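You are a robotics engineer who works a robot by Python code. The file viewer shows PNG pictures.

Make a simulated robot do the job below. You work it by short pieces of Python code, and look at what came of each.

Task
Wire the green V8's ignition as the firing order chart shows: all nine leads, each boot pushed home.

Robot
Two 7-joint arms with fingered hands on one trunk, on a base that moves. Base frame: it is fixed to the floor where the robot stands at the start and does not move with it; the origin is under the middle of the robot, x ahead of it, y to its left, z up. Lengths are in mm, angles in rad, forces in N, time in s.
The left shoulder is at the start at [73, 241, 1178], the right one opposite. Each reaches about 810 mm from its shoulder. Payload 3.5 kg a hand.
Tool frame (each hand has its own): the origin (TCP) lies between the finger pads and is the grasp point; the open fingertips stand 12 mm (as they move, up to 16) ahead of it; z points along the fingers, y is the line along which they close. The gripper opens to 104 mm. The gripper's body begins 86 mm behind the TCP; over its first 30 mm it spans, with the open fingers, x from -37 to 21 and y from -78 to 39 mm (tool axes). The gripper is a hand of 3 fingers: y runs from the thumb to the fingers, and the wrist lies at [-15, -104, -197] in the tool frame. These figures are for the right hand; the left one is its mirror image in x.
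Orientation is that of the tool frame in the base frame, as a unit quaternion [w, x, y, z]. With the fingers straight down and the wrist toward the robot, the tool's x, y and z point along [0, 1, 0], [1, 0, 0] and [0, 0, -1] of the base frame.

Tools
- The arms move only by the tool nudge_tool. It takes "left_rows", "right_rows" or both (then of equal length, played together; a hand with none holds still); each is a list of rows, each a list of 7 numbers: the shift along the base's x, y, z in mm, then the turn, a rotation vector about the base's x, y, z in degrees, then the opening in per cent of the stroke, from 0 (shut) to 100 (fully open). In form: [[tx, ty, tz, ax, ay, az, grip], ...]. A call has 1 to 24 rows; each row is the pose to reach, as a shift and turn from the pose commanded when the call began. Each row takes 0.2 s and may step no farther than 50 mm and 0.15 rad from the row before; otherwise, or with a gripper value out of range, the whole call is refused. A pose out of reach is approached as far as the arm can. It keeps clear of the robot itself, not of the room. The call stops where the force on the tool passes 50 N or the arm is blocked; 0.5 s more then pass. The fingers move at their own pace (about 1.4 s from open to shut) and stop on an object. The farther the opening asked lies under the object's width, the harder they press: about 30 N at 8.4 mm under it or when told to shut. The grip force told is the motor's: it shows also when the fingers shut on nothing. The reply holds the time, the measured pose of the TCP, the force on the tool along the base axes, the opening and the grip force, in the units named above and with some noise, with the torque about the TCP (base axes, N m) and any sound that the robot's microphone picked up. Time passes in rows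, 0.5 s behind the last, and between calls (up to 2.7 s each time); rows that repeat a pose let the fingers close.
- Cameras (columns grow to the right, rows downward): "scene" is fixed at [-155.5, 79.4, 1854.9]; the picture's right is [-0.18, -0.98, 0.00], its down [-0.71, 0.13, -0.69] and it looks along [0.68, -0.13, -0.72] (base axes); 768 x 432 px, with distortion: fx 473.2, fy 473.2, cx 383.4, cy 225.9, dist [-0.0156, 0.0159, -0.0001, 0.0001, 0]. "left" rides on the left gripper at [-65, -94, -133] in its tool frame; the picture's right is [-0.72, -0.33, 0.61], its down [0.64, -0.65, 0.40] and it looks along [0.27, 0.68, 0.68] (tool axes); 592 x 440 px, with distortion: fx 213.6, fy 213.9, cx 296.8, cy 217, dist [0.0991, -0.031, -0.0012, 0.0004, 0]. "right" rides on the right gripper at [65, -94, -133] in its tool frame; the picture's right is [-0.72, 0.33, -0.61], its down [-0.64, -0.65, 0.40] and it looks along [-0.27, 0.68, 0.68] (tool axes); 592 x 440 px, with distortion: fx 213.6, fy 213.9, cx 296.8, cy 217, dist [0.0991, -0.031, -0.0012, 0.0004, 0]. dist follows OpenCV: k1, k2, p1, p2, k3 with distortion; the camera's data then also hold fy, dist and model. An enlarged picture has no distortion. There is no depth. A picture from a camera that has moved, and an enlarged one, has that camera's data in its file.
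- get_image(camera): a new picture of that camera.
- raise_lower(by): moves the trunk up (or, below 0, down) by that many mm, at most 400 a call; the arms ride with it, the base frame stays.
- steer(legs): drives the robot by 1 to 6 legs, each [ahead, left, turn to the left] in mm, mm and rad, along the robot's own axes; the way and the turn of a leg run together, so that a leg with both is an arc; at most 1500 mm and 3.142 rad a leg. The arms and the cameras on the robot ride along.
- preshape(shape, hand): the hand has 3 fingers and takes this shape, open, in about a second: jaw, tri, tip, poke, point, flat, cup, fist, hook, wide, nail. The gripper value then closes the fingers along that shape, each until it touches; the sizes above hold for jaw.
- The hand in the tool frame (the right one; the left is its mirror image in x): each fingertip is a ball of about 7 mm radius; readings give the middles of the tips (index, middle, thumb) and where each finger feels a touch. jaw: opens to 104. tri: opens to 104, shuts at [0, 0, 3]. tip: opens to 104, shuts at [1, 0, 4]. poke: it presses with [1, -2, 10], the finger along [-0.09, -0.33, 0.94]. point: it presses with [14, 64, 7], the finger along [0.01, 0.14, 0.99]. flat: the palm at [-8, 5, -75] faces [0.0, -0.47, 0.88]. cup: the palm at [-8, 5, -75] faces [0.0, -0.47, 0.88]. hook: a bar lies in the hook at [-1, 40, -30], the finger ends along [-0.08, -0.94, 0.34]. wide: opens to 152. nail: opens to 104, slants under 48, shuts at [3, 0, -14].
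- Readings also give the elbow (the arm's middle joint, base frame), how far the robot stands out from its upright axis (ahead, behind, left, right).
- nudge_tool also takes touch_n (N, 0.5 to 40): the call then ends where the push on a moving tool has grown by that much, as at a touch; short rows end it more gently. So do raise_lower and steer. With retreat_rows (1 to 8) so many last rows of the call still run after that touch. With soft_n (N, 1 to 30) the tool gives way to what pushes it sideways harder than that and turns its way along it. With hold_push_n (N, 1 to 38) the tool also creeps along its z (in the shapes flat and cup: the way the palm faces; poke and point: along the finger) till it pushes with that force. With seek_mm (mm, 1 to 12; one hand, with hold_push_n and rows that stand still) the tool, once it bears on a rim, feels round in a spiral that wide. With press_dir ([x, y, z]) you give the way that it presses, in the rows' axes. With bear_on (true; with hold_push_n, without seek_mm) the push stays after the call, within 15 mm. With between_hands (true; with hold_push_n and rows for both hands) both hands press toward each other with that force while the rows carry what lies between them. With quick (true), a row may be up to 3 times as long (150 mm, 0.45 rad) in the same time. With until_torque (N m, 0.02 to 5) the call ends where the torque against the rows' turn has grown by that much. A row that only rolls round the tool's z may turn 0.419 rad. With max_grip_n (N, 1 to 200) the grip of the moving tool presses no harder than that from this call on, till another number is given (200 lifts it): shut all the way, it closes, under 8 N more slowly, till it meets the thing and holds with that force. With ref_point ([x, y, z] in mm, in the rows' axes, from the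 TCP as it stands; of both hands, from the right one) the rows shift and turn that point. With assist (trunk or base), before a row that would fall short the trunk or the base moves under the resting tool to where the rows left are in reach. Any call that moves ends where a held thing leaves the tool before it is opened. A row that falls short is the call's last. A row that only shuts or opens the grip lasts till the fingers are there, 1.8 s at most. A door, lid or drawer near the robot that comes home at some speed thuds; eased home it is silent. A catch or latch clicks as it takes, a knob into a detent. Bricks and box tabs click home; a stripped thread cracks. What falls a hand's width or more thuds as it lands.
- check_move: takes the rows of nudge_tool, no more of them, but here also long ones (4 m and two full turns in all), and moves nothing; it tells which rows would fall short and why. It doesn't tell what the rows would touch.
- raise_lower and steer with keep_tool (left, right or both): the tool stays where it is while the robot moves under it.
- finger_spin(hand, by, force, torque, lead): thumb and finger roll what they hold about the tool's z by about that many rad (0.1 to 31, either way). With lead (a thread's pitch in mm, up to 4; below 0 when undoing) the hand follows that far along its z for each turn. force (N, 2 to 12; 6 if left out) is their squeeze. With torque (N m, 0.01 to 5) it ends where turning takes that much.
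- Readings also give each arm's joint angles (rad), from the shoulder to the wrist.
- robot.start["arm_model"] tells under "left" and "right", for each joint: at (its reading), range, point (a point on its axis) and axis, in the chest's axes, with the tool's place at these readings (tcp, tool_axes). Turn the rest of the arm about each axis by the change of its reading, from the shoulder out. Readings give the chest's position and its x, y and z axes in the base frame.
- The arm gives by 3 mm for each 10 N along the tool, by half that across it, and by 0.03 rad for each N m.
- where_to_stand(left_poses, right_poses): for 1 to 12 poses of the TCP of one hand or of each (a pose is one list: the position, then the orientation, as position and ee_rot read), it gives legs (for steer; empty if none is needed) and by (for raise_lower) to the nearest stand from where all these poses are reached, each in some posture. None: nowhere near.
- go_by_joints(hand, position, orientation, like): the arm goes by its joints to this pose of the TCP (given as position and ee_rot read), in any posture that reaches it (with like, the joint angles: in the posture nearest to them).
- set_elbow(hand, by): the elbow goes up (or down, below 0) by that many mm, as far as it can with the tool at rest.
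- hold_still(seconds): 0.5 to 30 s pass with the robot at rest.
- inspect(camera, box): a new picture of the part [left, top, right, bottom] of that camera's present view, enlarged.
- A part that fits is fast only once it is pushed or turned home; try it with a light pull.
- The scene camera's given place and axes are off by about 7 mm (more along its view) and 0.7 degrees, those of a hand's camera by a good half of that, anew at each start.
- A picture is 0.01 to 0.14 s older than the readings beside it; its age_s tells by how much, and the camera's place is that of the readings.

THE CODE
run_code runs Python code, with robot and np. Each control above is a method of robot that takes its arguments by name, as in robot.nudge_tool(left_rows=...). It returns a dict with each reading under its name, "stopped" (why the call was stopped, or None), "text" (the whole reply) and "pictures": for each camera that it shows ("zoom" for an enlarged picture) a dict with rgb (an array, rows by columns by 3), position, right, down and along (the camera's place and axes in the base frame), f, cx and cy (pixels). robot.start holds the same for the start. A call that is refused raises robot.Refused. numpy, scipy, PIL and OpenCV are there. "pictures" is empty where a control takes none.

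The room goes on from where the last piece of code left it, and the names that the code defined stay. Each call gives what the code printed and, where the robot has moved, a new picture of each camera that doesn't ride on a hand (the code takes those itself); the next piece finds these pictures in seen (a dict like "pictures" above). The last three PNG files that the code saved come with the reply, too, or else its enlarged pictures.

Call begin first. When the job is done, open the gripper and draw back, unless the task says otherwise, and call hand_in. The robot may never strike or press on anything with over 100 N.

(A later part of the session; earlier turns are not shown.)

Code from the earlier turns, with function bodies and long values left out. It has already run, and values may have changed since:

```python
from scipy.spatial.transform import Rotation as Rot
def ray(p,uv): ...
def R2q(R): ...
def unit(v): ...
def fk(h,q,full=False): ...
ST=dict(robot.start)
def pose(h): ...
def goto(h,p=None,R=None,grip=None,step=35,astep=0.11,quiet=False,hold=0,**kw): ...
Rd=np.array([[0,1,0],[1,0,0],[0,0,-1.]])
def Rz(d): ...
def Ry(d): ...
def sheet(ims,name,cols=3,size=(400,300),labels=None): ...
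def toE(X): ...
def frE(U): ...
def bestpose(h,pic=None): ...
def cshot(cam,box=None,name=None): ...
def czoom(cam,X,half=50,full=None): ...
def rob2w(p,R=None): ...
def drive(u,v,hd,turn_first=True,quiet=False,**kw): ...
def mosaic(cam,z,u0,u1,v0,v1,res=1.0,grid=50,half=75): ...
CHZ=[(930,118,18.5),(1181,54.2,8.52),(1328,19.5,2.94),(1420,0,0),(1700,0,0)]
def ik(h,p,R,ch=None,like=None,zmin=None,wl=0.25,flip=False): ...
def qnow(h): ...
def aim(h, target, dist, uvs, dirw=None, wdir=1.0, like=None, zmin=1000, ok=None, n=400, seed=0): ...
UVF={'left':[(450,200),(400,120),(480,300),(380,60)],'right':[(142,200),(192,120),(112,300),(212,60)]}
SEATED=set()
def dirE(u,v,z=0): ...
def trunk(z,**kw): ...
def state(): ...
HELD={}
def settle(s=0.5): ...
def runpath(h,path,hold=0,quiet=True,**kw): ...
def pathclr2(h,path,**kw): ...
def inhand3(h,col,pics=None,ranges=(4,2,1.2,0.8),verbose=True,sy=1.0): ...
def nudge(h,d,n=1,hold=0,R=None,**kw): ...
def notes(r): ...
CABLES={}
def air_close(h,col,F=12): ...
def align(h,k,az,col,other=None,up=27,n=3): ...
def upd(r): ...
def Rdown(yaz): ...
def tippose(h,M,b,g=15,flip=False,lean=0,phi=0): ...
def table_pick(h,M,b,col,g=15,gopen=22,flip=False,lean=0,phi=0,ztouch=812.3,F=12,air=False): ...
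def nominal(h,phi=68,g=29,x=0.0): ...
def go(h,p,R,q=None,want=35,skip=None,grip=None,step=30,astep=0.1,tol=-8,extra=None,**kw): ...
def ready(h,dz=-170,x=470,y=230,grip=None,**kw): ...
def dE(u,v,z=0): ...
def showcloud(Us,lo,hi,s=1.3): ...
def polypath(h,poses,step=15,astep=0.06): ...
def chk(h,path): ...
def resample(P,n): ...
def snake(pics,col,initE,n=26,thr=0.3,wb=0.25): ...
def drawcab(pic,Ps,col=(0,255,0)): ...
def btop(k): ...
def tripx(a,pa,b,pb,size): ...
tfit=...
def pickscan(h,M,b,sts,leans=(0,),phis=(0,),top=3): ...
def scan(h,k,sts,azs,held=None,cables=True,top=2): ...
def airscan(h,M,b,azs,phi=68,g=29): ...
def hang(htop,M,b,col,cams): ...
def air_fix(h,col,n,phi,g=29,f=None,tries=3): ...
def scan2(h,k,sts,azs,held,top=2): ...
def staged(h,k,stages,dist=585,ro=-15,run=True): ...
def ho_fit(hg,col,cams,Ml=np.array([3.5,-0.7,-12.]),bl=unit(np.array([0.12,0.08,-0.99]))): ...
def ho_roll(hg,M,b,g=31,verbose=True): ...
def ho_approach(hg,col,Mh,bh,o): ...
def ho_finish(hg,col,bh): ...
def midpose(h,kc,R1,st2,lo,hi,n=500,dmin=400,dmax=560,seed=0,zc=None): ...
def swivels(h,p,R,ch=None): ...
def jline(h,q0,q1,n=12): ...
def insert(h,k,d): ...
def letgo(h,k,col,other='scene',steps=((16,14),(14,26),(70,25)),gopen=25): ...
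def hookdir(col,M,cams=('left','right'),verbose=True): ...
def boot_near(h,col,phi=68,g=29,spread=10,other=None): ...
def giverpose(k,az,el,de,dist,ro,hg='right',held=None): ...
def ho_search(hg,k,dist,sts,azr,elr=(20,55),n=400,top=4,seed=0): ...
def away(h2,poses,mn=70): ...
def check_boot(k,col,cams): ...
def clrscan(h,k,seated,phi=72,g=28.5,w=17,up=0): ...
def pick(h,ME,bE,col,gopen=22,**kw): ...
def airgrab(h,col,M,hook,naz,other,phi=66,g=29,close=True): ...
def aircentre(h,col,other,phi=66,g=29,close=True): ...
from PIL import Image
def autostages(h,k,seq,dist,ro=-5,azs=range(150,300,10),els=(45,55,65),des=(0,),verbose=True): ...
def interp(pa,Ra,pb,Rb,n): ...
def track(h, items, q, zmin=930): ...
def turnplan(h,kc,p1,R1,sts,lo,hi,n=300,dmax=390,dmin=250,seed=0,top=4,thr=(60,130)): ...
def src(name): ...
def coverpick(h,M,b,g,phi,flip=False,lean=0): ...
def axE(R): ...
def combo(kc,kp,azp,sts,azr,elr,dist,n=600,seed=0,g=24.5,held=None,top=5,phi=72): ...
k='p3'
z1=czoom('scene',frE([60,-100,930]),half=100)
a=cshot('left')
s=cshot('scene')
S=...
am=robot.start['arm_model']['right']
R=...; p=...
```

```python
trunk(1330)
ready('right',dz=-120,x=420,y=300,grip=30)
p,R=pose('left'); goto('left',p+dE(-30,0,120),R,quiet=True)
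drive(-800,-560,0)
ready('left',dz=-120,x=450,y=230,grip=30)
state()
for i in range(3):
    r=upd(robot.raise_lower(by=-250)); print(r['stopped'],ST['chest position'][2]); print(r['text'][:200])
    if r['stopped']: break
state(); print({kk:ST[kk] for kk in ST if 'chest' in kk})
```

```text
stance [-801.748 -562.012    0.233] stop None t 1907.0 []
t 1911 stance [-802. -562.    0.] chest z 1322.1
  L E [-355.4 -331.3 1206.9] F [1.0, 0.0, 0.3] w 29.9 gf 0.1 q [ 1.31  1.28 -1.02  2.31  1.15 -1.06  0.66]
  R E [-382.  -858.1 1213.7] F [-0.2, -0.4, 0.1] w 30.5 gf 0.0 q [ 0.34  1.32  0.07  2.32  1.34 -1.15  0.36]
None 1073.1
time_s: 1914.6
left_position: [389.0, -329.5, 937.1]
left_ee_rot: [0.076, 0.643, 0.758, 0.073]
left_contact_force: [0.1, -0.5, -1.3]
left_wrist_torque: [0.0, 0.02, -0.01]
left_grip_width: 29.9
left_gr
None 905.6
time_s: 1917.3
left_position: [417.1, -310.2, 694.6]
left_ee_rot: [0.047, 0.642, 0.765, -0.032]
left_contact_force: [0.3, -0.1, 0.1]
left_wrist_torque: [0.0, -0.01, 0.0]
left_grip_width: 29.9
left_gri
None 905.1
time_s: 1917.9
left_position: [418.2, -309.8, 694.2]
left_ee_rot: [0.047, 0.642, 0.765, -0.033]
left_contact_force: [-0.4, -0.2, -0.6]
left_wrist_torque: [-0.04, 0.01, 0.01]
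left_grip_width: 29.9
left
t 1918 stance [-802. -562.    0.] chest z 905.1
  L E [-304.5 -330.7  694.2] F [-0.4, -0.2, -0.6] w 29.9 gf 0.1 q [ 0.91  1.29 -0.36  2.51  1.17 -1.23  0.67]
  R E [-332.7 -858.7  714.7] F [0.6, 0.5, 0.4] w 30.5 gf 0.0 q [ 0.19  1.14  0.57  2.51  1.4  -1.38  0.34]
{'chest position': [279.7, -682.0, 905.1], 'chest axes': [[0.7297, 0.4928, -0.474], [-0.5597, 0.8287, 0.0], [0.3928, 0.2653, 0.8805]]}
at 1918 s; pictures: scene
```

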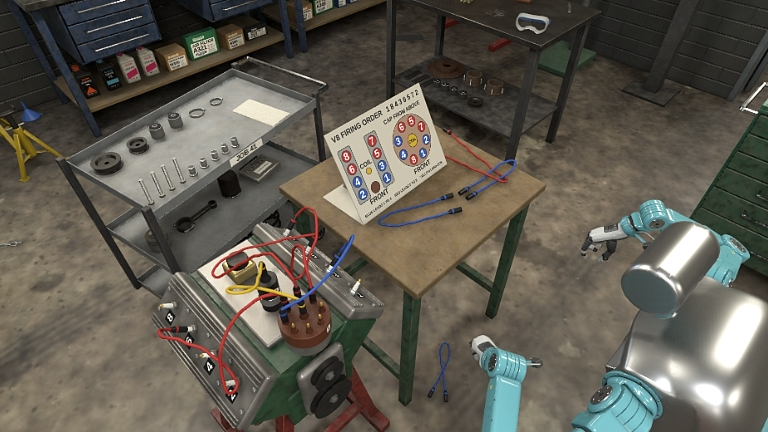

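```python
print(src('fk')); print(src('chest_now'))
from scipy.optimize import minimize
rngs=np.array(am['range'])
cp=np.array(ST['chest position']); ca=np.array(ST['chest axes']).T
def tipw(q,loc,h='right'):
    o=fk(h,q); p,R=o[0],o[1]
    return cp+ca@(p+R@loc), ca@R, cp+ca@p
print(tipw(qnow('right'),np.zeros(3))[0], pose('right')[0])
for name,loc in (('tcp',[0,0,0]),('tip end',[1,0,11]),('point',[14,64,7]),('flat',[0,110,-15]),('hook',[0,70,-5])):
    best=None
    for i in range(12):
        q0=np.random.default_rng(i).uniform(rngs[:,0],rngs[:,1])*0.5
        r=minimize(lambda q:tipw(q,np.array(loc,float))[0][2],q0,bounds=rngs)
        if best is None or r.fun<best.fun: best=r
    print(name,round(best.fun,1),np.round(best.x,2),np.round(toE(tipw(best.x,np.array(loc,float))[0])))
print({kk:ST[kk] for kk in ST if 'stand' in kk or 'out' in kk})
```

```text
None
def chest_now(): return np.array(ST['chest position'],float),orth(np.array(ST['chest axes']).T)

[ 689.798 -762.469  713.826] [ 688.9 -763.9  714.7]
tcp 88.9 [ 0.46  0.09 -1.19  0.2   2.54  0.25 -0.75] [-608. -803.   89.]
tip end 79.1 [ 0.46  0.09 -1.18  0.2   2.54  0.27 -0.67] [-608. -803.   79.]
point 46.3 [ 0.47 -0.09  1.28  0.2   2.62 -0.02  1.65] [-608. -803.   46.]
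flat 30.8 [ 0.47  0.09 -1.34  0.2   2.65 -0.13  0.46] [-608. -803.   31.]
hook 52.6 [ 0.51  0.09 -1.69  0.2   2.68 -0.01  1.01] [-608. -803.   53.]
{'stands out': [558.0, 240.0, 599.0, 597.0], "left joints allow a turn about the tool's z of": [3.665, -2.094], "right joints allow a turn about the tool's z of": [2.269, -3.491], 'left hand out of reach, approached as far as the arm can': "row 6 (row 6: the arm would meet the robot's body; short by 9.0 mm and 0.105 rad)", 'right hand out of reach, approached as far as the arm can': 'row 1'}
at 1918 s; pictures: none, as the robot has not moved
```

```python
trunk(1250)
r1=robot.inspect(camera='scene',box=[50,60,330,218])['pictures']['zoom']
r2=robot.inspect(camera='scene',box=[130,150,330,263])['pictures']['zoom']
r3=robot.inspect(camera='scene',box=[330,290,560,420])['pictures']['zoom']
Image.fromarray(r1['rgb']).resize((1400,790),Image.LANCZOS).save('a.png')
sheet([Image.fromarray(r2['rgb']),Image.fromarray(r3['rgb'])],'b.png',cols=2,size=(768,435))
```

```text
at 1923 s; pictures: scene, a.png, b.png
```

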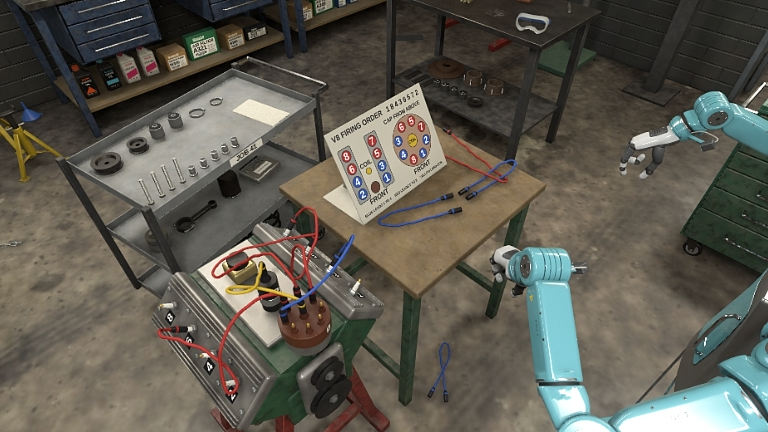

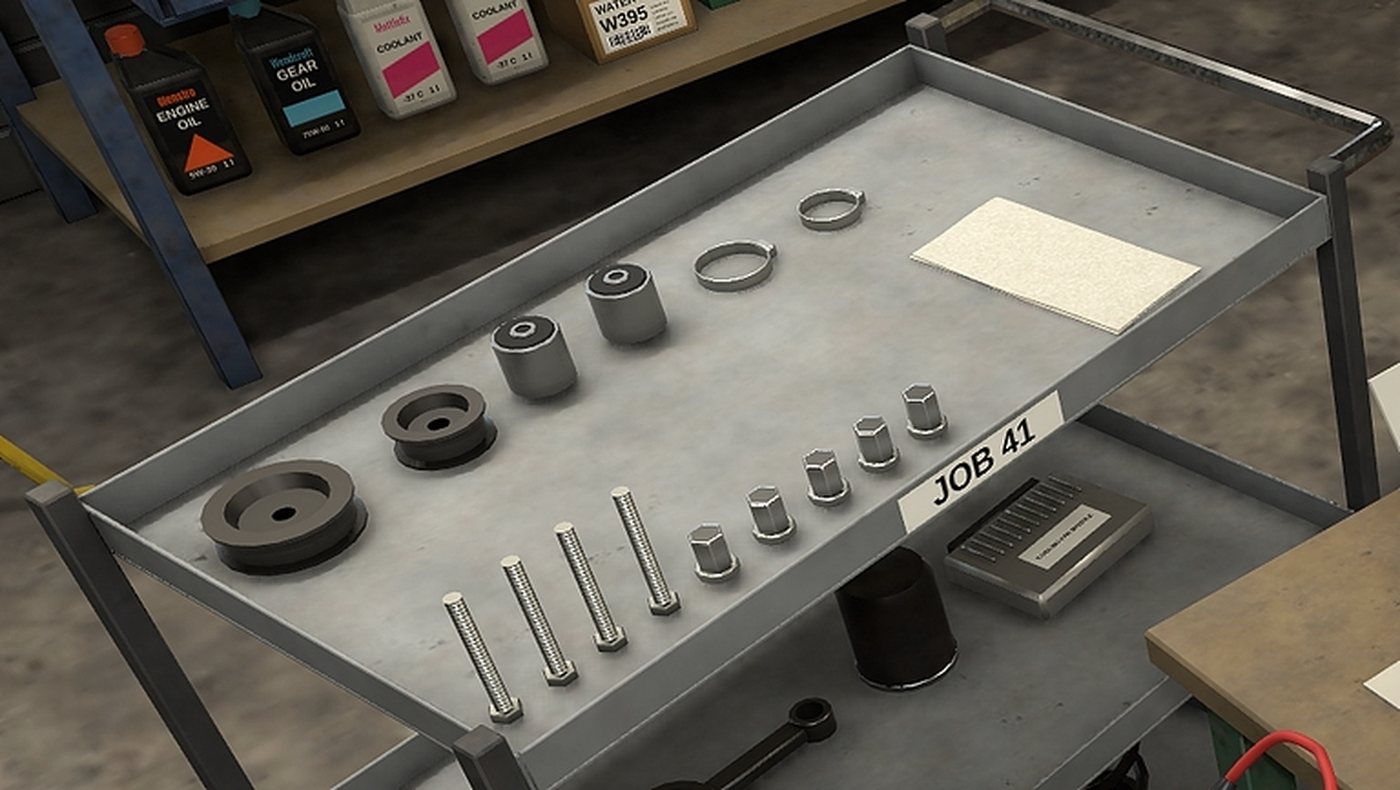

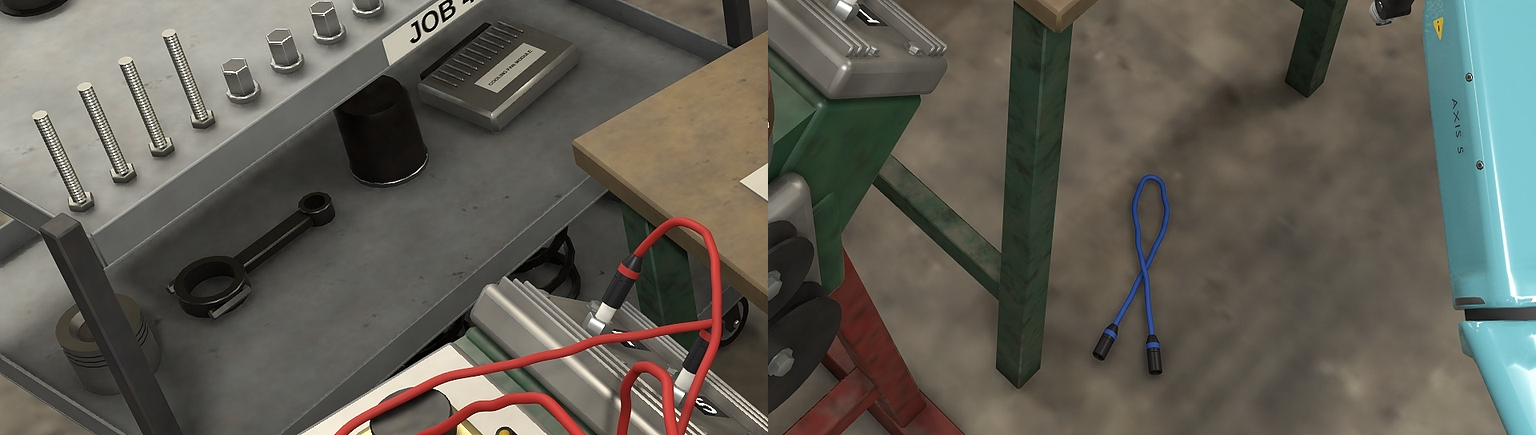

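```python
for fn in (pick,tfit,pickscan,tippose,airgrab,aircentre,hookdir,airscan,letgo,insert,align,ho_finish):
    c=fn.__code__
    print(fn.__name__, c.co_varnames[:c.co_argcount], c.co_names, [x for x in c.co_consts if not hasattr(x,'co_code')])
trunk(1340)
ready('right',dz=-170,x=440,y=230,grip=22); ready('left',dz=-120,x=450,y=260,grip=46)
drive(-420,-620,0)
o=aim('right',frE([150,-760,800]),400,UVF['right'],dirw=dirE(0.15,0,-1),like=qnow('right'))
print(o[0],toE(o[1]))
go('right',o[1],o[2],q=o[3]['q'])
mosaic('right',807,-80,480,-1020,-380,res=0.6).save('a.png')
```

```text
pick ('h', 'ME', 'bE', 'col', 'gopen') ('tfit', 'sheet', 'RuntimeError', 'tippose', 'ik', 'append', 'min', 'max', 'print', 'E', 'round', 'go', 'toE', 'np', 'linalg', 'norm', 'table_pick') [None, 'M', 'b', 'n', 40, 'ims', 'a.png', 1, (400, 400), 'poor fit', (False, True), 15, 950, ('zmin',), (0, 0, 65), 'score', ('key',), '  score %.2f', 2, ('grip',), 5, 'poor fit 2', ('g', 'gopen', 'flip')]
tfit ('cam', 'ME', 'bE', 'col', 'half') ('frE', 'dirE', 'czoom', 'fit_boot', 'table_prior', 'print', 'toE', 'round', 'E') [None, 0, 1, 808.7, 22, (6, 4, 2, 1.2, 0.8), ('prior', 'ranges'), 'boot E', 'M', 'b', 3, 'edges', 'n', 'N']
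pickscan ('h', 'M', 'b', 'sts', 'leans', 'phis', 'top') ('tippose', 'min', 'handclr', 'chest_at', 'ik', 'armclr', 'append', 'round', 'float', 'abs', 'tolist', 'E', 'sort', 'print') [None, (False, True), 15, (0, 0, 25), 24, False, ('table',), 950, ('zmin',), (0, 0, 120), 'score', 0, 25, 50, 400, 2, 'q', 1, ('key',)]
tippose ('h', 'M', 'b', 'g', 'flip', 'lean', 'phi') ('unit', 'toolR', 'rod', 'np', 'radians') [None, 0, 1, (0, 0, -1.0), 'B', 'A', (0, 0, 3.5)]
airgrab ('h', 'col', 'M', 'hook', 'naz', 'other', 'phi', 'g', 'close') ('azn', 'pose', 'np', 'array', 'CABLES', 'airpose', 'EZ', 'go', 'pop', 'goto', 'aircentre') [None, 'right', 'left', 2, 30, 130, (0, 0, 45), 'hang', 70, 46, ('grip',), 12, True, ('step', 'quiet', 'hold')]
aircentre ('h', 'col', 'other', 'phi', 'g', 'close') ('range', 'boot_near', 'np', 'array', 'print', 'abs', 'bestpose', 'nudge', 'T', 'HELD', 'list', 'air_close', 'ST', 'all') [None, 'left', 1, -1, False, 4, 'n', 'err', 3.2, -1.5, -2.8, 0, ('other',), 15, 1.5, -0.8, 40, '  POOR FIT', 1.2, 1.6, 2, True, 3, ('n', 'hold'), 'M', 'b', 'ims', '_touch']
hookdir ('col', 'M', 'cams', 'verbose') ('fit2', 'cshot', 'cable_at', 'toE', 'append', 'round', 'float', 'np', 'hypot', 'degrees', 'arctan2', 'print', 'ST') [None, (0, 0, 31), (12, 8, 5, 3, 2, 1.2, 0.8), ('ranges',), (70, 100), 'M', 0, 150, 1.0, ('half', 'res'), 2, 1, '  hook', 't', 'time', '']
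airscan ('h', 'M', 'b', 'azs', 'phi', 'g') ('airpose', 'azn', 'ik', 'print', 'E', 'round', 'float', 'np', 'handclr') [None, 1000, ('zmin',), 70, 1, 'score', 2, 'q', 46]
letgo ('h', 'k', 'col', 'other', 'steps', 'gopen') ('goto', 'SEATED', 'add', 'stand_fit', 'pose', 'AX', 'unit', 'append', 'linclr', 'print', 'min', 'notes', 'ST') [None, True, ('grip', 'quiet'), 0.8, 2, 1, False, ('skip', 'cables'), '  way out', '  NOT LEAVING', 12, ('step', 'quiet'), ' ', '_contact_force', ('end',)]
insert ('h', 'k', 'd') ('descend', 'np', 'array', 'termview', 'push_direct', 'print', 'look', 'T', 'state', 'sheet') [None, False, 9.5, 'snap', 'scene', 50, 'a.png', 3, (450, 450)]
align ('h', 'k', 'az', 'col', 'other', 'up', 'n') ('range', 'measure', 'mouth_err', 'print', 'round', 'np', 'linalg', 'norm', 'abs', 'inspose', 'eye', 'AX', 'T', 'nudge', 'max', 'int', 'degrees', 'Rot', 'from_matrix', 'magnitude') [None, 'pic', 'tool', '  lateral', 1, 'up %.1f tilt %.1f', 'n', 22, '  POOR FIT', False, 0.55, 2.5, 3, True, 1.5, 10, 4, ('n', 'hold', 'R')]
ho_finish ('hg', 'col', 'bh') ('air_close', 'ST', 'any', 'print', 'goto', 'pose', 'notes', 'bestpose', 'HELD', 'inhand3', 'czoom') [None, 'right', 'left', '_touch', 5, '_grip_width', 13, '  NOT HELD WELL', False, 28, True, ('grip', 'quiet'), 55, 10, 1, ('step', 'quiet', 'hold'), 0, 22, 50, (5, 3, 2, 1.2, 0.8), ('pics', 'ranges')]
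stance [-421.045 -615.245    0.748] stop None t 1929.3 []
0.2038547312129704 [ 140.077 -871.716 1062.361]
at 1932 s; pictures: scene, a.png
```

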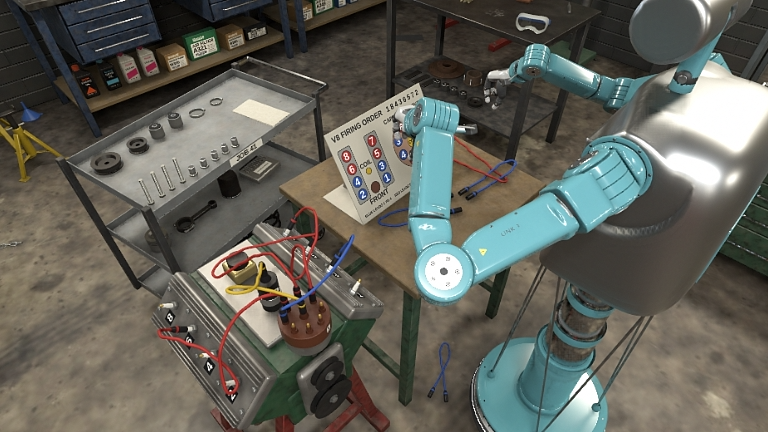

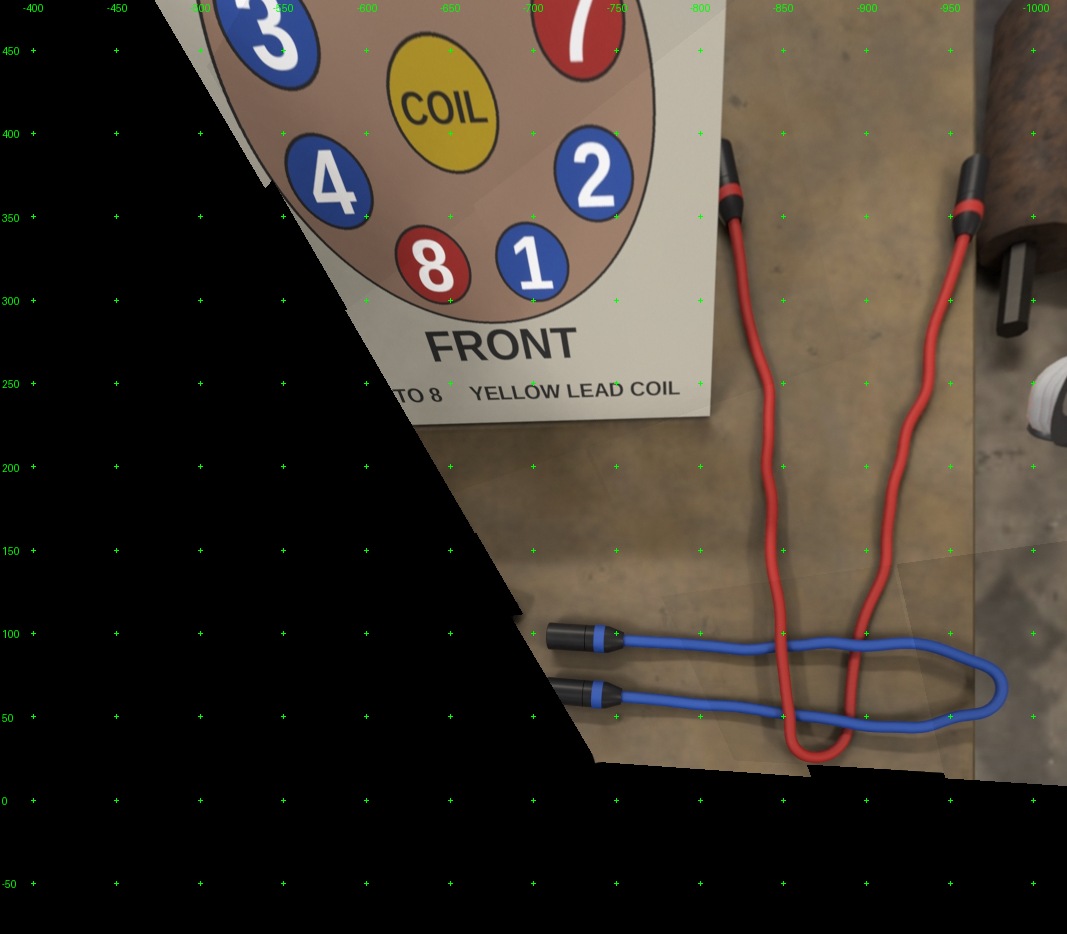

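```python
o=aim('right',frE([90,-580,800]),360,UVF['right'],dirw=dirE(0.1,0.1,-1),like=qnow('right'),ok=away('left',[pose('left')]) if False else None)
print(o[0],toE(o[1]),toE(pose('left')[0]))
ready('left',dz=-70,x=430,y=380,grip=46)
go('right',o[1],o[2],q=o[3]['q'])
mosaic('right',807,-80,280,-780,-330,res=0.5).save('a.png')
```

```text
0.28019299577561685 [ 116.565 -695.968 1018.548] [  24.273 -349.963 1223.   ]
!! right err 6.2 mm 0.4 deg [ 0.787  0.255 -0.855  1.644  0.178 -1.566  1.065] [ 0.82  0.28 -0.92  1.66  0.21 -1.55  1.12] []
at 1935 s; pictures: scene, a.png
```

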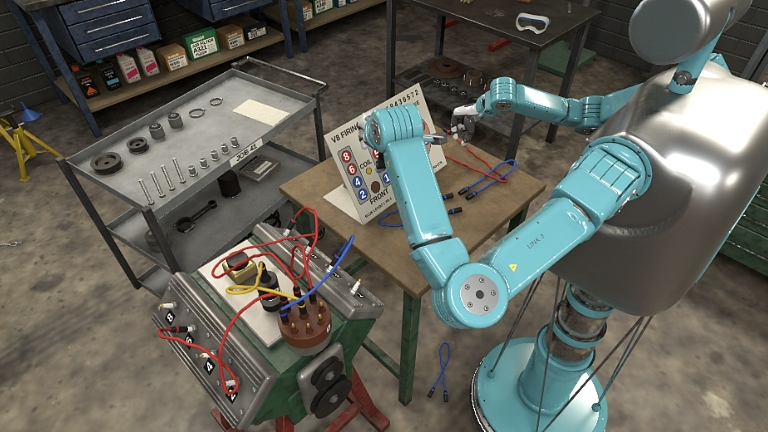

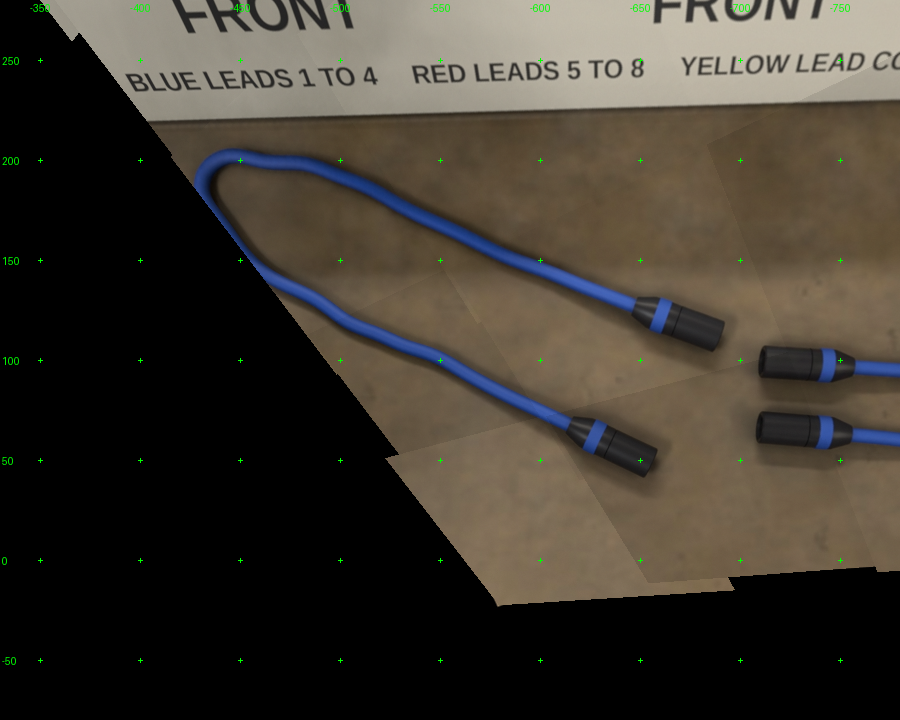

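```python
def pick2(h,ME,bE,col,g=11,gopen=22,flip=None,F=9):
    f=tfit(h,ME,bE,col)
    if f['n']<40: sheet(f['ims'],'a.png',cols=1,size=(400,400)); raise RuntimeError('poor fit')
    M,b=f['M'],f['b']; c=[]
    for fl in ((False,True) if flip is None else (flip,)):
        p,R=tippose(h,M,b,g,fl); s=ik(h,p,R,zmin=950); s1=ik(h,p+[0,0,65],R,zmin=950)
        if s and s1: c.append((min(s['score'],s1['score']),fl,p,R,s1))
    c.sort(key=lambda x:-x[0]); sc,fl,p,R,s1=c[0]; print('  score %.2f'%sc,fl,np.round(s1['q'],1))
    go(h,p+[0,0,65],R,q=s1['q'],grip=gopen)
    mE=toE(M); bE2=(toE(M+100*b)-mE)/100
    f2=tfit(h,mE[:2],bE2[:2],col)
    if f2['n']<40 or np.linalg.norm(f2['M']-M)>5: sheet(f2['ims'],'a.png',cols=1,size=(400,400)); raise RuntimeError('poor fit 2')
    ok=table_pick(h,f2['M'],f2['b'],col,g=g,gopen=gopen,flip=fl,F=F)
    return ok,f2
ok,fa=pick2('right',(49,-655),(-0.43,-0.90),'blue',g=11.5)
print(ok)
f=inhand3('right','blue',ranges=(8,5,3,2,1.2,0.8))
z=czoom('right',bestpose('right')[0],70); Image.fromarray(z['rgb']).save('a.png')
print(axE(pose('right')[1]))
```

```text
boot E [  48.4 -655.3  807.8] [-0.428 -0.904 -0.009] edges 63 63
  score 0.37 True [ 0.7  0.1 -1.2  1.3 -0.  -1.5  1.6]
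boot E [  49.5 -654.2  807.8] [-0.42  -0.907 -0.01 ] edges 63 63
  down at z 812.8 lat [1.6 0.8] touch [[3.4, 19.8, 12.2], None, None]
  w 11.3 8.9 [[2.7, 8.3, 5.6], None, [-0.4, -10.7, 4.4]]
  lifted w 11.3 8.9 [[0.7, 6.0, 2.6], None, [0.0, -10.1, 4.0]] []
True
  right mouth [-11.4  -1.7   3. ] axis [-0.997  0.049 -0.059] held at s=11.8 c [ 0.3 -2.2  3.7] edges 48 48 moved 2.2 mm 4.8 deg
[[0.42, 0.91, 0.0], [0.91, -0.42, -0.0], [-0.0, 0.0, -1.0]]
at 1945 s; pictures: scene, a.png
```

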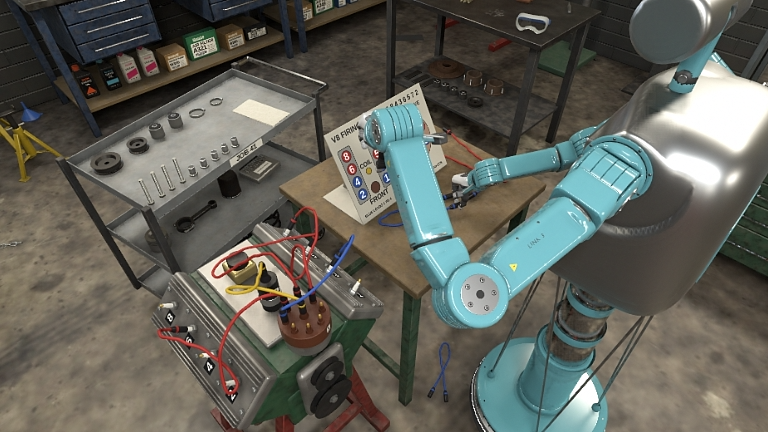

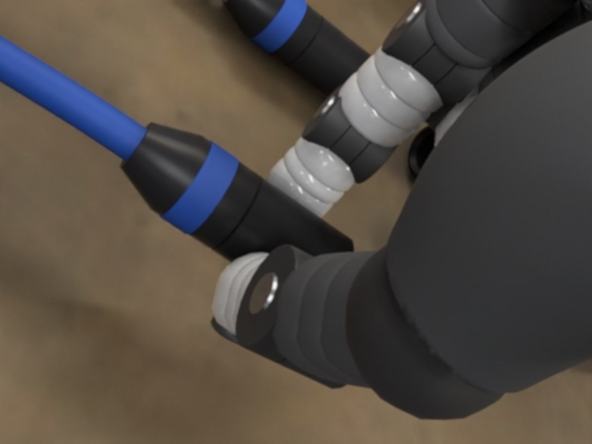

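```python
p,R=pose('right')
r=nudge('right',[0,0,0],hold=1,max_grip_n=8)
r=goto('right',frE([70,-590,1000]),R,quiet=True,step=22); print(r['right_grip_width'],notes(r))
r=goto('right',frE([65,-580,1130]),R,quiet=True,step=22); print(r['right_grip_width'],notes(r))
trunk(1465); print(ST['right_grip_width'])
pT,RT=rob2w([480,20,1560],Rz(45)@Ry(-15)@Rd)
path=polypath('right',[(pT,RT)],step=22,astep=0.07); print(chk('right',path)[:60],pathclr2('right',path))
r=runpath('right',path); print(r['right_grip_width'],notes(r),ST['right_touch'])
settle(3); state()
a=cshot('left'); b=cshot('right'); Image.fromarray(np.hstack([a['rgb'],b['rgb']])).save('a.png')
```

```text
10.1 []
9.9 []
  * right_touch [[1.2, 5.8, 3.1], None, [0.4, -9.1, 3.2]]
9.9
every row is in reach
right fingertips at the last pose, as  (np.float64(340.7923305528865), np.float64(204.4490728316072))
9.9 [] [[1.4, 6.2, 3.3], None, [-0.3, -9.3, 2.0]]
t 1959 stance [-421. -615.    1.] chest z 1466.5
  L E [   3.2 -230.7 1393.4] F [-0.1, -0.1, 0.0] w 46.4 gf 0.0 q [ 0.33  1.28  0.22  2.01  1.52 -1.27  0.01]
  R E [  60.  -590.  1560.6] F [-0.3, -0.2, -1.0] w 10.0 gf 7.7 q [ 1.8   0.27 -0.95  1.49  1.33 -1.44  0.44]
at 1960 s; pictures: scene, a.png
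```

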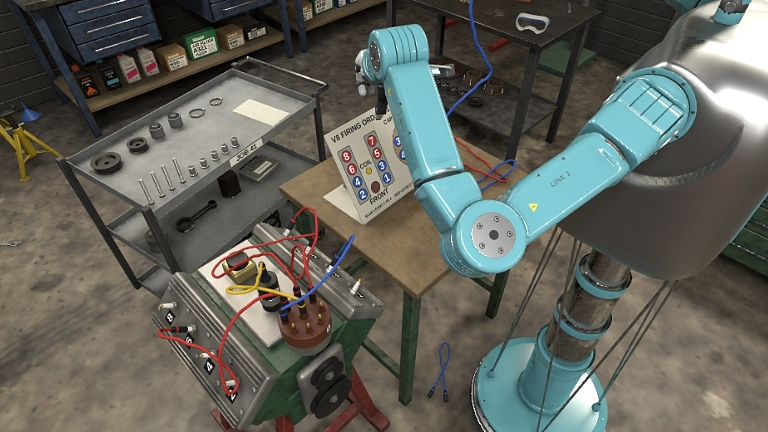

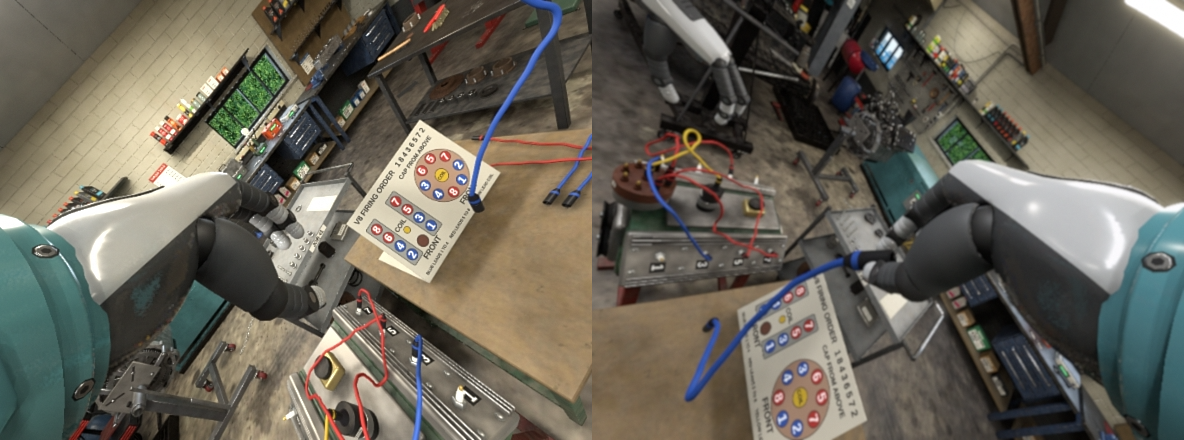

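```python
Xb=frE(tripx(a,(476,200),b,(118,324),(592,440))); print(toE(Xb))
hk=hookdir('blue',Xb-[0,0,31],('left','right'))
print(type(hk), [type(x) for x in hk] if isinstance(hk,tuple) else '')
f=hk[0] if isinstance(hk,tuple) else hk
sheet(f['ims'],'a.png',cols=2,size=(400,400))
airscan('left',f['M'],f['b'],range(180,361,20))
```

```text
[  69.877 -491.366 1117.779]
boot at E [  69.1 -493.4 1083. ] axis E [ 0.006 -0.01  -1.   ] edges 101 115
  hook [(70, 14, -104), (100, 24, -118)] t 
<class 'dict'> 
180 [ 0.  1. -0.] None None [233. 221.]
200 [-0.3  0.9 -0. ] None None [233. 200.]
220 [-0.6  0.8 -0. ] None None [238. 191.]
240 [-0.9  0.5 -0. ] None None [247. 196.]
260 [-1.   0.2 -0. ] None None [250. 213.]
280 [-1.  -0.2 -0. ] (-0.04, array([ 1.2,  0.1, -1.1,  0.3,  1.6, -1.8, -2.9])) 0.15 [252. 234.]
300 [-0.9 -0.5  0. ] (0.43, array([ 1.2,  0.4, -1.3,  0.9,  1.9, -1.5, -2.4])) 0.44 [248. 218.]
320 [-0.6 -0.8  0. ] (0.44, array([ 1. ,  0.5, -1.1,  1.2,  1.8, -1.3, -2. ])) 0.45 [240. 217.]
340 [-0.3 -0.9  0. ] (0.45, array([ 1. ,  0.7, -1.2,  1.5,  1.7, -1. , -1.5])) 0.45 [237. 236.]
360 [-0. -1.  0.] (0.45, array([ 0.9,  0.7, -1.1,  1.7,  1.3, -0.9, -1. ])) 0.45 [237. 269.]
at 1960 s; pictures: a.png
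```

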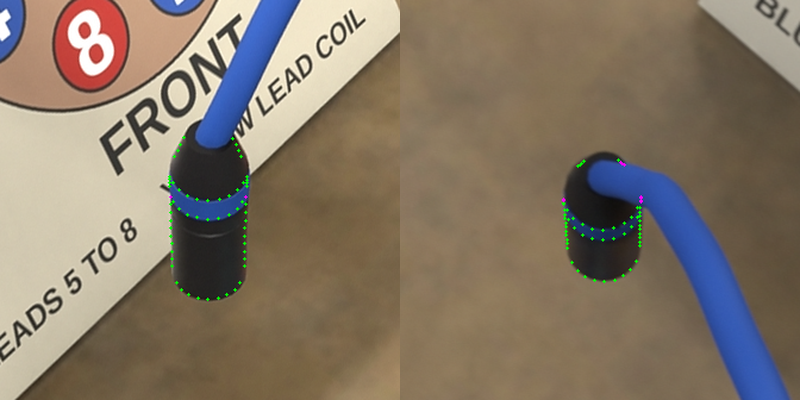

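```python
p,R=pose('right')
for a_ in (-60,-30,30,60,90,120,150):
    Rn=Rz(a_)@R
    res=[]
    for dp in ((0,0,0),(-40,-60,0),(0,-80,-40)):
        s=ik('right',p+dE(*dp),Rn,like=qnow('right'),wl=0.01,zmin=1000)
        res.append(None if s is None else (round(float(s['score']),2),np.round(s['q'],1).tolist()))
    print(a_,res)
f=ho_fit('right','blue',('right',),np.array([-5.,-1,-7.]),unit(np.array([-0.3,0.05,-0.95])))
```

```text
-60 [(0.3, [2.4, -0.0, -1.8, 1.3, 1.5, -1.6, 1.5]), (0.33, [2.5, 0.2, -1.8, 1.7, 1.6, -1.6, 1.6]), (0.36, [2.4, 0.3, -1.8, 1.7, 1.5, -1.5, 1.6])]
-30 [(0.41, [2.1, 0.2, -1.3, 1.5, 1.3, -1.5, 1.1]), (0.42, [2.1, 0.5, -1.3, 1.8, 1.4, -1.5, 1.1]), (0.43, [1.9, 0.5, -1.2, 1.8, 1.2, -1.5, 1.1])]
30 [(0.43, [1.9, 0.3, -1.2, 1.2, 2.0, -1.3, -0.3]), (0.44, [1.9, 0.5, -1.2, 1.5, 2.1, -1.2, -0.2]), (0.44, [1.8, 0.6, -1.1, 1.4, 2.0, -1.3, -0.3])]
60 [(-0.12, [2.0, -0.1, -1.1, 0.3, 2.2, -1.8, -1.1]), (0.38, [1.9, 0.3, -1.2, 1.0, 2.4, -1.6, -0.9]), (0.34, [1.9, 0.3, -1.4, 0.8, 2.5, -1.6, -1.1])]
90 [None, None, None]
120 [None, None, None]
150 [None, None, None]
  held [-5.4 -1.1 -6.6] [-0.48  0.07 -0.87] E [  62.3 -595.9 1567.3] [ 0.23 -0.45  0.86] edges 46 47
at 1960 s; pictures: 3186_zoom.png
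```

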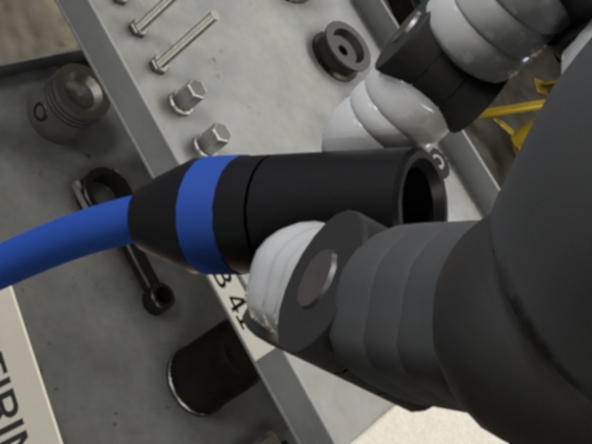

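```python
r=drive(-390,-630,0,turn_first=False,keep_tool='right')
p,R=pose('right')
pn,Rn=p+dE(-5,-70,0),Rz(60)@R
s=ik('right',pn,Rn,like=qnow('right'),wl=0.01); print(s['score'],np.round(s['q'],1))
path=polypath('right',[(pn,Rn)],step=8,astep=0.05); print(chk('right',path)[:60])
r=runpath('right',path); print(r['right_grip_width'],notes(r),ST['right_touch'])
settle(4); state()
a=cshot('left'); b=cshot('right'); Image.fromarray(np.hstack([a['rgb'],b['rgb']])).save('a.png')
```

```text
stance [-388.735 -634.394    0.003] stop None t 1962.1 [('right_touch', [[1.0, 6.5, 4.3], None, [-0.7, -8.7, 3.0]])]
0.35716551191889184 [ 1.9  0.3 -1.2  0.9  2.4 -1.6 -0.9]
every row is in reach
right fingertips at the last pose, as 
10.3 [] [[0.9, 6.5, 4.3], None, [1.2, -8.8, 2.4]]
t 1971 stance [-389. -634.    0.] chest z 1466.7
  L E [  39.8 -250.5 1394. ] F [0.0, -0.2, -0.6] w 46.4 gf 0.1 q [ 0.32  1.28  0.22  2.01  1.52 -1.27  0.01]
  R E [  54.3 -659.2 1562.6] F [-0.2, -0.9, -1.5] w 10.3 gf 8.3 q [ 1.78  0.19 -0.81  0.92  2.03 -1.77 -0.77]
at 1971 s; pictures: scene, a.png
```

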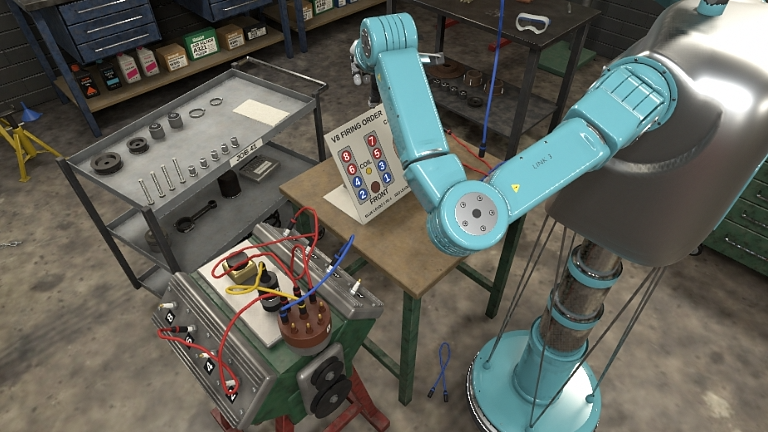

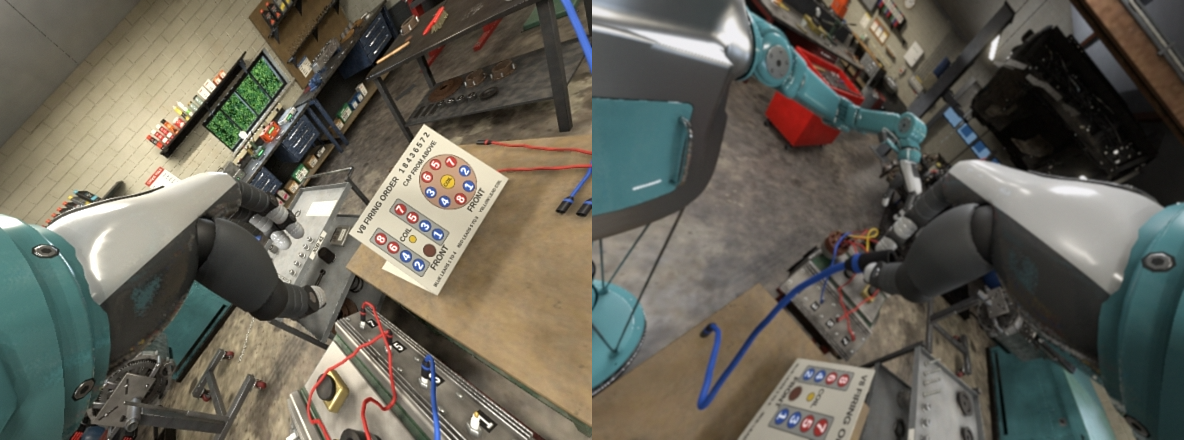

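```python
s=cshot('scene'); b=cshot('right')
Xb=frE(tripx(s,(482,150),b,(116,330),None)) if False else None
def trip(obs):
    A=np.zeros((3,3)); y=np.zeros(3)
    for pic,px in obs:
        r_=ray(pic,px); o_,d_=(r_ if isinstance(r_,tuple) else (np.array(pic['position'],float),r_))
        d_=unit(d_); P_=np.eye(3)-np.outer(d_,d_); A+=P_; y+=P_@o_
    return np.linalg.solve(A,y)
Xb=trip([(s,(482,150)),(b,(116,330))]); print(toE(Xb))
f=hookdir('blue',Xb-[0,0,31],('scene','right'))
sheet(f['ims'],'a.png',cols=2,size=(400,400))
airscan('left',f['M'],f['b'],range(300,361,10))
```

```text
[ -18.434 -603.436 1101.696]
boot at E [ -18.6 -603.9 1082.5] axis E [ 0.01  -0.003 -1.   ] edges 89 115
  hook [(70, 14, -47), (100, 30, -49)] t 
300 [-0.9 -0.5 -0. ] (0.44, array([ 0.9,  0.5, -1.2,  1.6,  1.7, -1.3, -1.8])) 0.45 [301. 295.]
310 [-0.8 -0.6 -0. ] (0.44, array([ 0.9,  0.5, -1.2,  1.7,  1.6, -1.2, -1.6])) 0.45 [301. 301.]
320 [-0.6 -0.8 -0. ] (0.44, array([ 0.8,  0.6, -1.2,  1.8,  1.5, -1.1, -1.4])) 0.45 [301. 310.]
330 [-0.5 -0.9 -0. ] (0.45, array([ 0.8,  0.6, -1.2,  1.9,  1.3, -1. , -1.2])) 0.45 [301. 324.]
340 [-0.3 -0.9 -0. ] (0.45, array([ 0.8,  0.6, -1.2,  2. ,  1.2, -1. , -0.9])) 0.39 [301. 342.]
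350 [-0.2 -1.   0. ] (0.45, array([ 0.8,  0.6, -1.2,  2. ,  1. , -1. , -0.7])) 0.34 [301. 359.]
360 [-0. -1.  0.] (0.45, array([ 0.7,  0.6, -1.1,  2.1,  0.7, -1. , -0.4])) 0.27 [301. 367.]
at 1971 s; pictures: a.png
```

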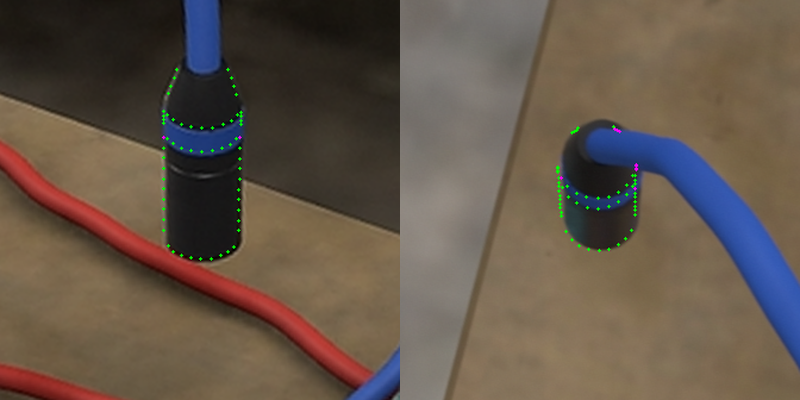

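```python
f,ok=airgrab('left','blue',f['M'],-48,322,'scene',g=28.5)
print(ok); state(); print(HELD['left'],ST['left_touch'])
```

```text
err [-1.9 -0.7 -3.2] axis [-0.38  0.03  0.92] edges 62 62 E [ -19.1 -601.5 1084.3]
  err [-2.  -0.8 -3.3] axis [-0.38  0.03  0.93] edges 62 62 E [ -19.1 -601.3 1084.4]
  err2 [0.2 2.6 1.7] axis [-0.4   0.    0.92] edges 102 124 E [ -18.1 -605.5 1080.7]
  err [-4.1 -2.5 -5.9] axis [-0.38  0.02  0.92] edges 63 63 E [ -19.2 -602.2 1084.2]
  err [-4.1 -2.5 -5.9] axis [-0.38  0.02  0.92] edges 62 62 E [ -19.2 -602.2 1084.2]
  err2 [-2.7 -0.2 -2.4] axis [-0.4   0.    0.92] edges 111 124 E [ -18.6 -604.8 1081.6]
  err [-3.  -2.4 -5.7] axis [-0.38  0.03  0.93] edges 62 62 E [ -18.9 -601.7 1084.3]
  err [-3.  -2.4 -5.7] axis [-0.38  0.03  0.93] edges 62 62 E [ -18.9 -601.7 1084.3]
  err2 [-0.8  1.  -0.7] axis [-0.4  -0.    0.92] edges 107 124 E [ -18.  -605.8 1080.6]
  5N 6.4 [[-7.0, 7.4, 5.1], [3.8, 5.4, 1.0], [-1.7, -6.4, 3.3]] []
  12N 3.1 10.4 [[-7.2, 8.8, 5.0], [3.5, 5.2, 0.8], [-2.7, -5.2, 3.2]] []
  left mouth [-6.  -0.6 20.6] axis [-0.045 -0.083  0.996] held at s=17.8 c [-5.2  0.9  2.9] edges 43 48 moved 10.3 mm 21.7 deg
True
t 1984 stance [-389. -634.    0.] chest z 1466.7
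  L E [ -17.9 -604.4 1112.6] F [0.3, -0.3, -1.2] w 3.1 gf 10.4 q [ 0.6   0.46 -0.85  1.8   1.31 -1.31 -1.47]
  R E [  54.5 -660.2 1562.8] F [-0.6, 0.0, -0.5] w 10.4 gf 7.8 q [ 1.78  0.19 -0.81  0.92  2.03 -1.77 -0.77]
(array([-5.988, -0.61 , 20.633]), array([-0.045, -0.083,  0.996])) [[-7.2, 8.8, 5.0], [3.5, 5.2, 0.8], [-2.7, -5.2, 3.2]]
at 1984 s; pictures: scene, 3221_zoom.png, 3223_zoom.png, 3228_zoom.png
```

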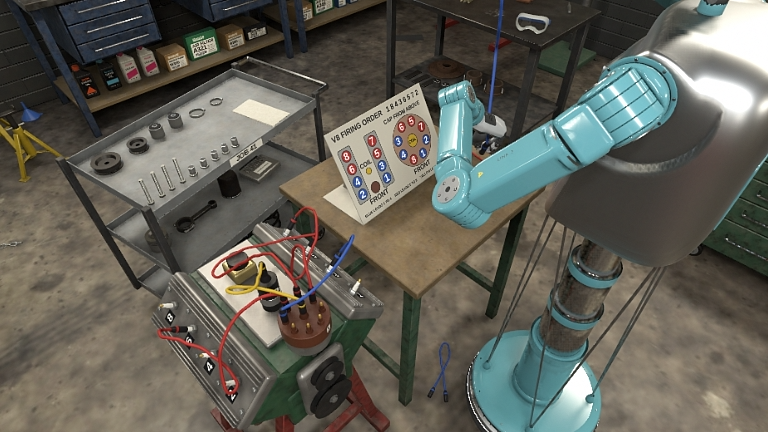

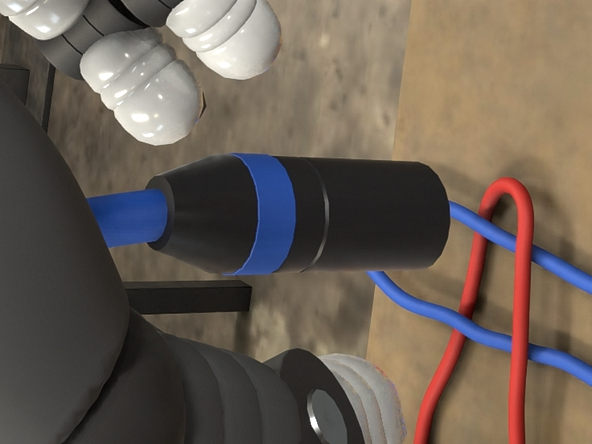

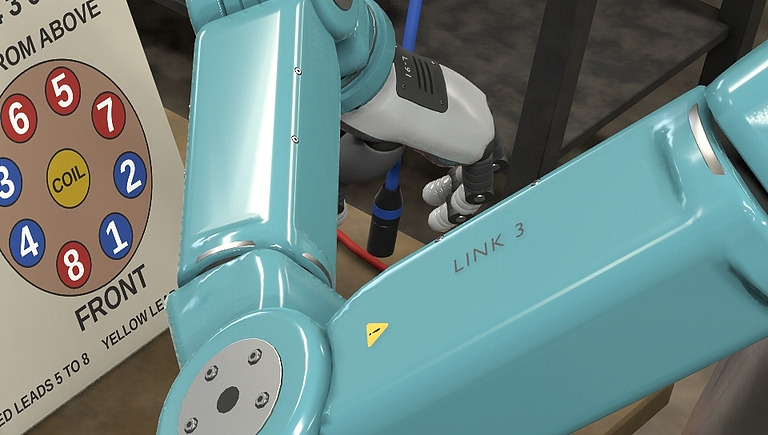

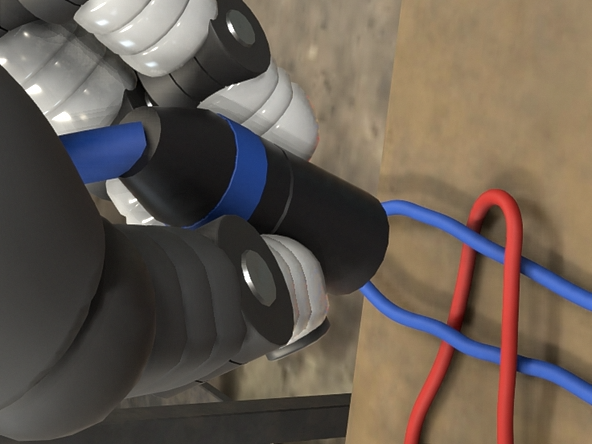

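```python
goto('left',grip=46,quiet=True,hold=2)
pt,Rt=bestpose('left'); nudge('left',Rt@np.array([-3,-2,-6.]),n=2,hold=6)
f,ok=aircentre('left','blue',None,66,28.5,close=False)
print(ok)
z=czoom('left',bestpose('left')[0],60); Image.fromarray(z['rgb']).save('a.png')
```

```text
err [ 1.7 -2.8  2.2] axis [-0.38  0.02  0.92] edges 62 63 E [ -15.9 -601.6 1082.4]
  err [-4.1 -3.6 -2.8] axis [-0.38  0.02  0.93] edges 62 63 E [ -15.7 -600.6 1083.4]
  err [-2.5 -1.2 -2.8] axis [-0.38  0.03  0.93] edges 62 62 E [ -15.9 -599.6 1082.6]
False
at 1990 s; pictures: scene, a.png
```

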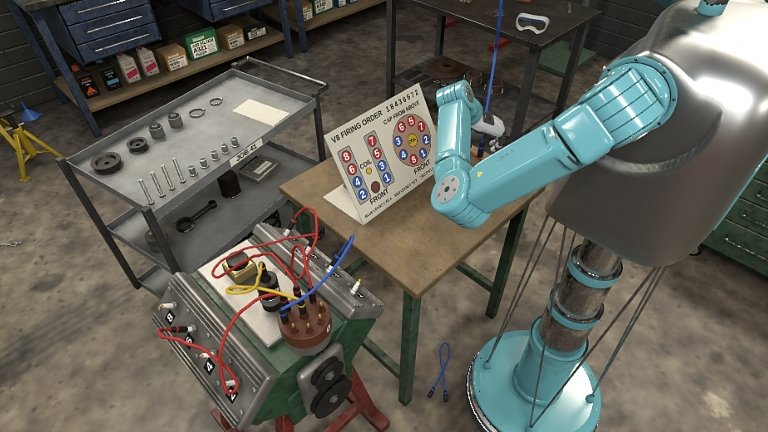

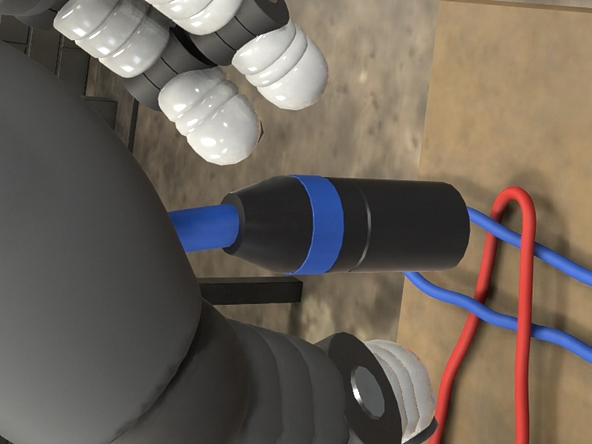

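```python
for it in range(3):
    f=boot_near('left','blue',66,28.5,4); e=f['err']-np.array([-0.7,-0.8,-1.2])
    if abs(e[0])<0.8 and abs(e[1])<1.5 and abs(e[2])<1.0: break
    nudge('left',bestpose('left')[1]@e,n=2,hold=4)
pt,Rt=bestpose('left'); HELD['left']=nominal('left',66,28.5)
f=air_close('left','blue',F=12)
z=czoom('left',bestpose('left')[0],50); Image.fromarray(z['rgb']).save('a.png')
```

```text
err [-2.3 -0.9 -2.4] axis [-0.38  0.03  0.93] edges 62 62 E [ -15.9 -600.  1082.3]
  err [-0.3 -0.7 -0.2] axis [-0.38  0.02  0.93] edges 62 63 E [ -15.8 -600.3 1082.7]
  5N 6.5 [[-4.0, 6.3, 4.8], [6.6, 8.8, 4.3], [1.4, -7.7, 4.1]] []
  12N 6.0 11.9 [[-4.6, 5.0, 4.3], [6.6, 9.6, 4.0], [-0.3, -5.7, 3.0]] []
  left mouth [-4.3  0.3 32.9] axis [-0.207 -0.016  0.978] held at s=29.7 c [1.8 0.8 3.9] edges 29 33 moved 8.2 mm 12.1 deg
at 1996 s; pictures: scene, a.png
```

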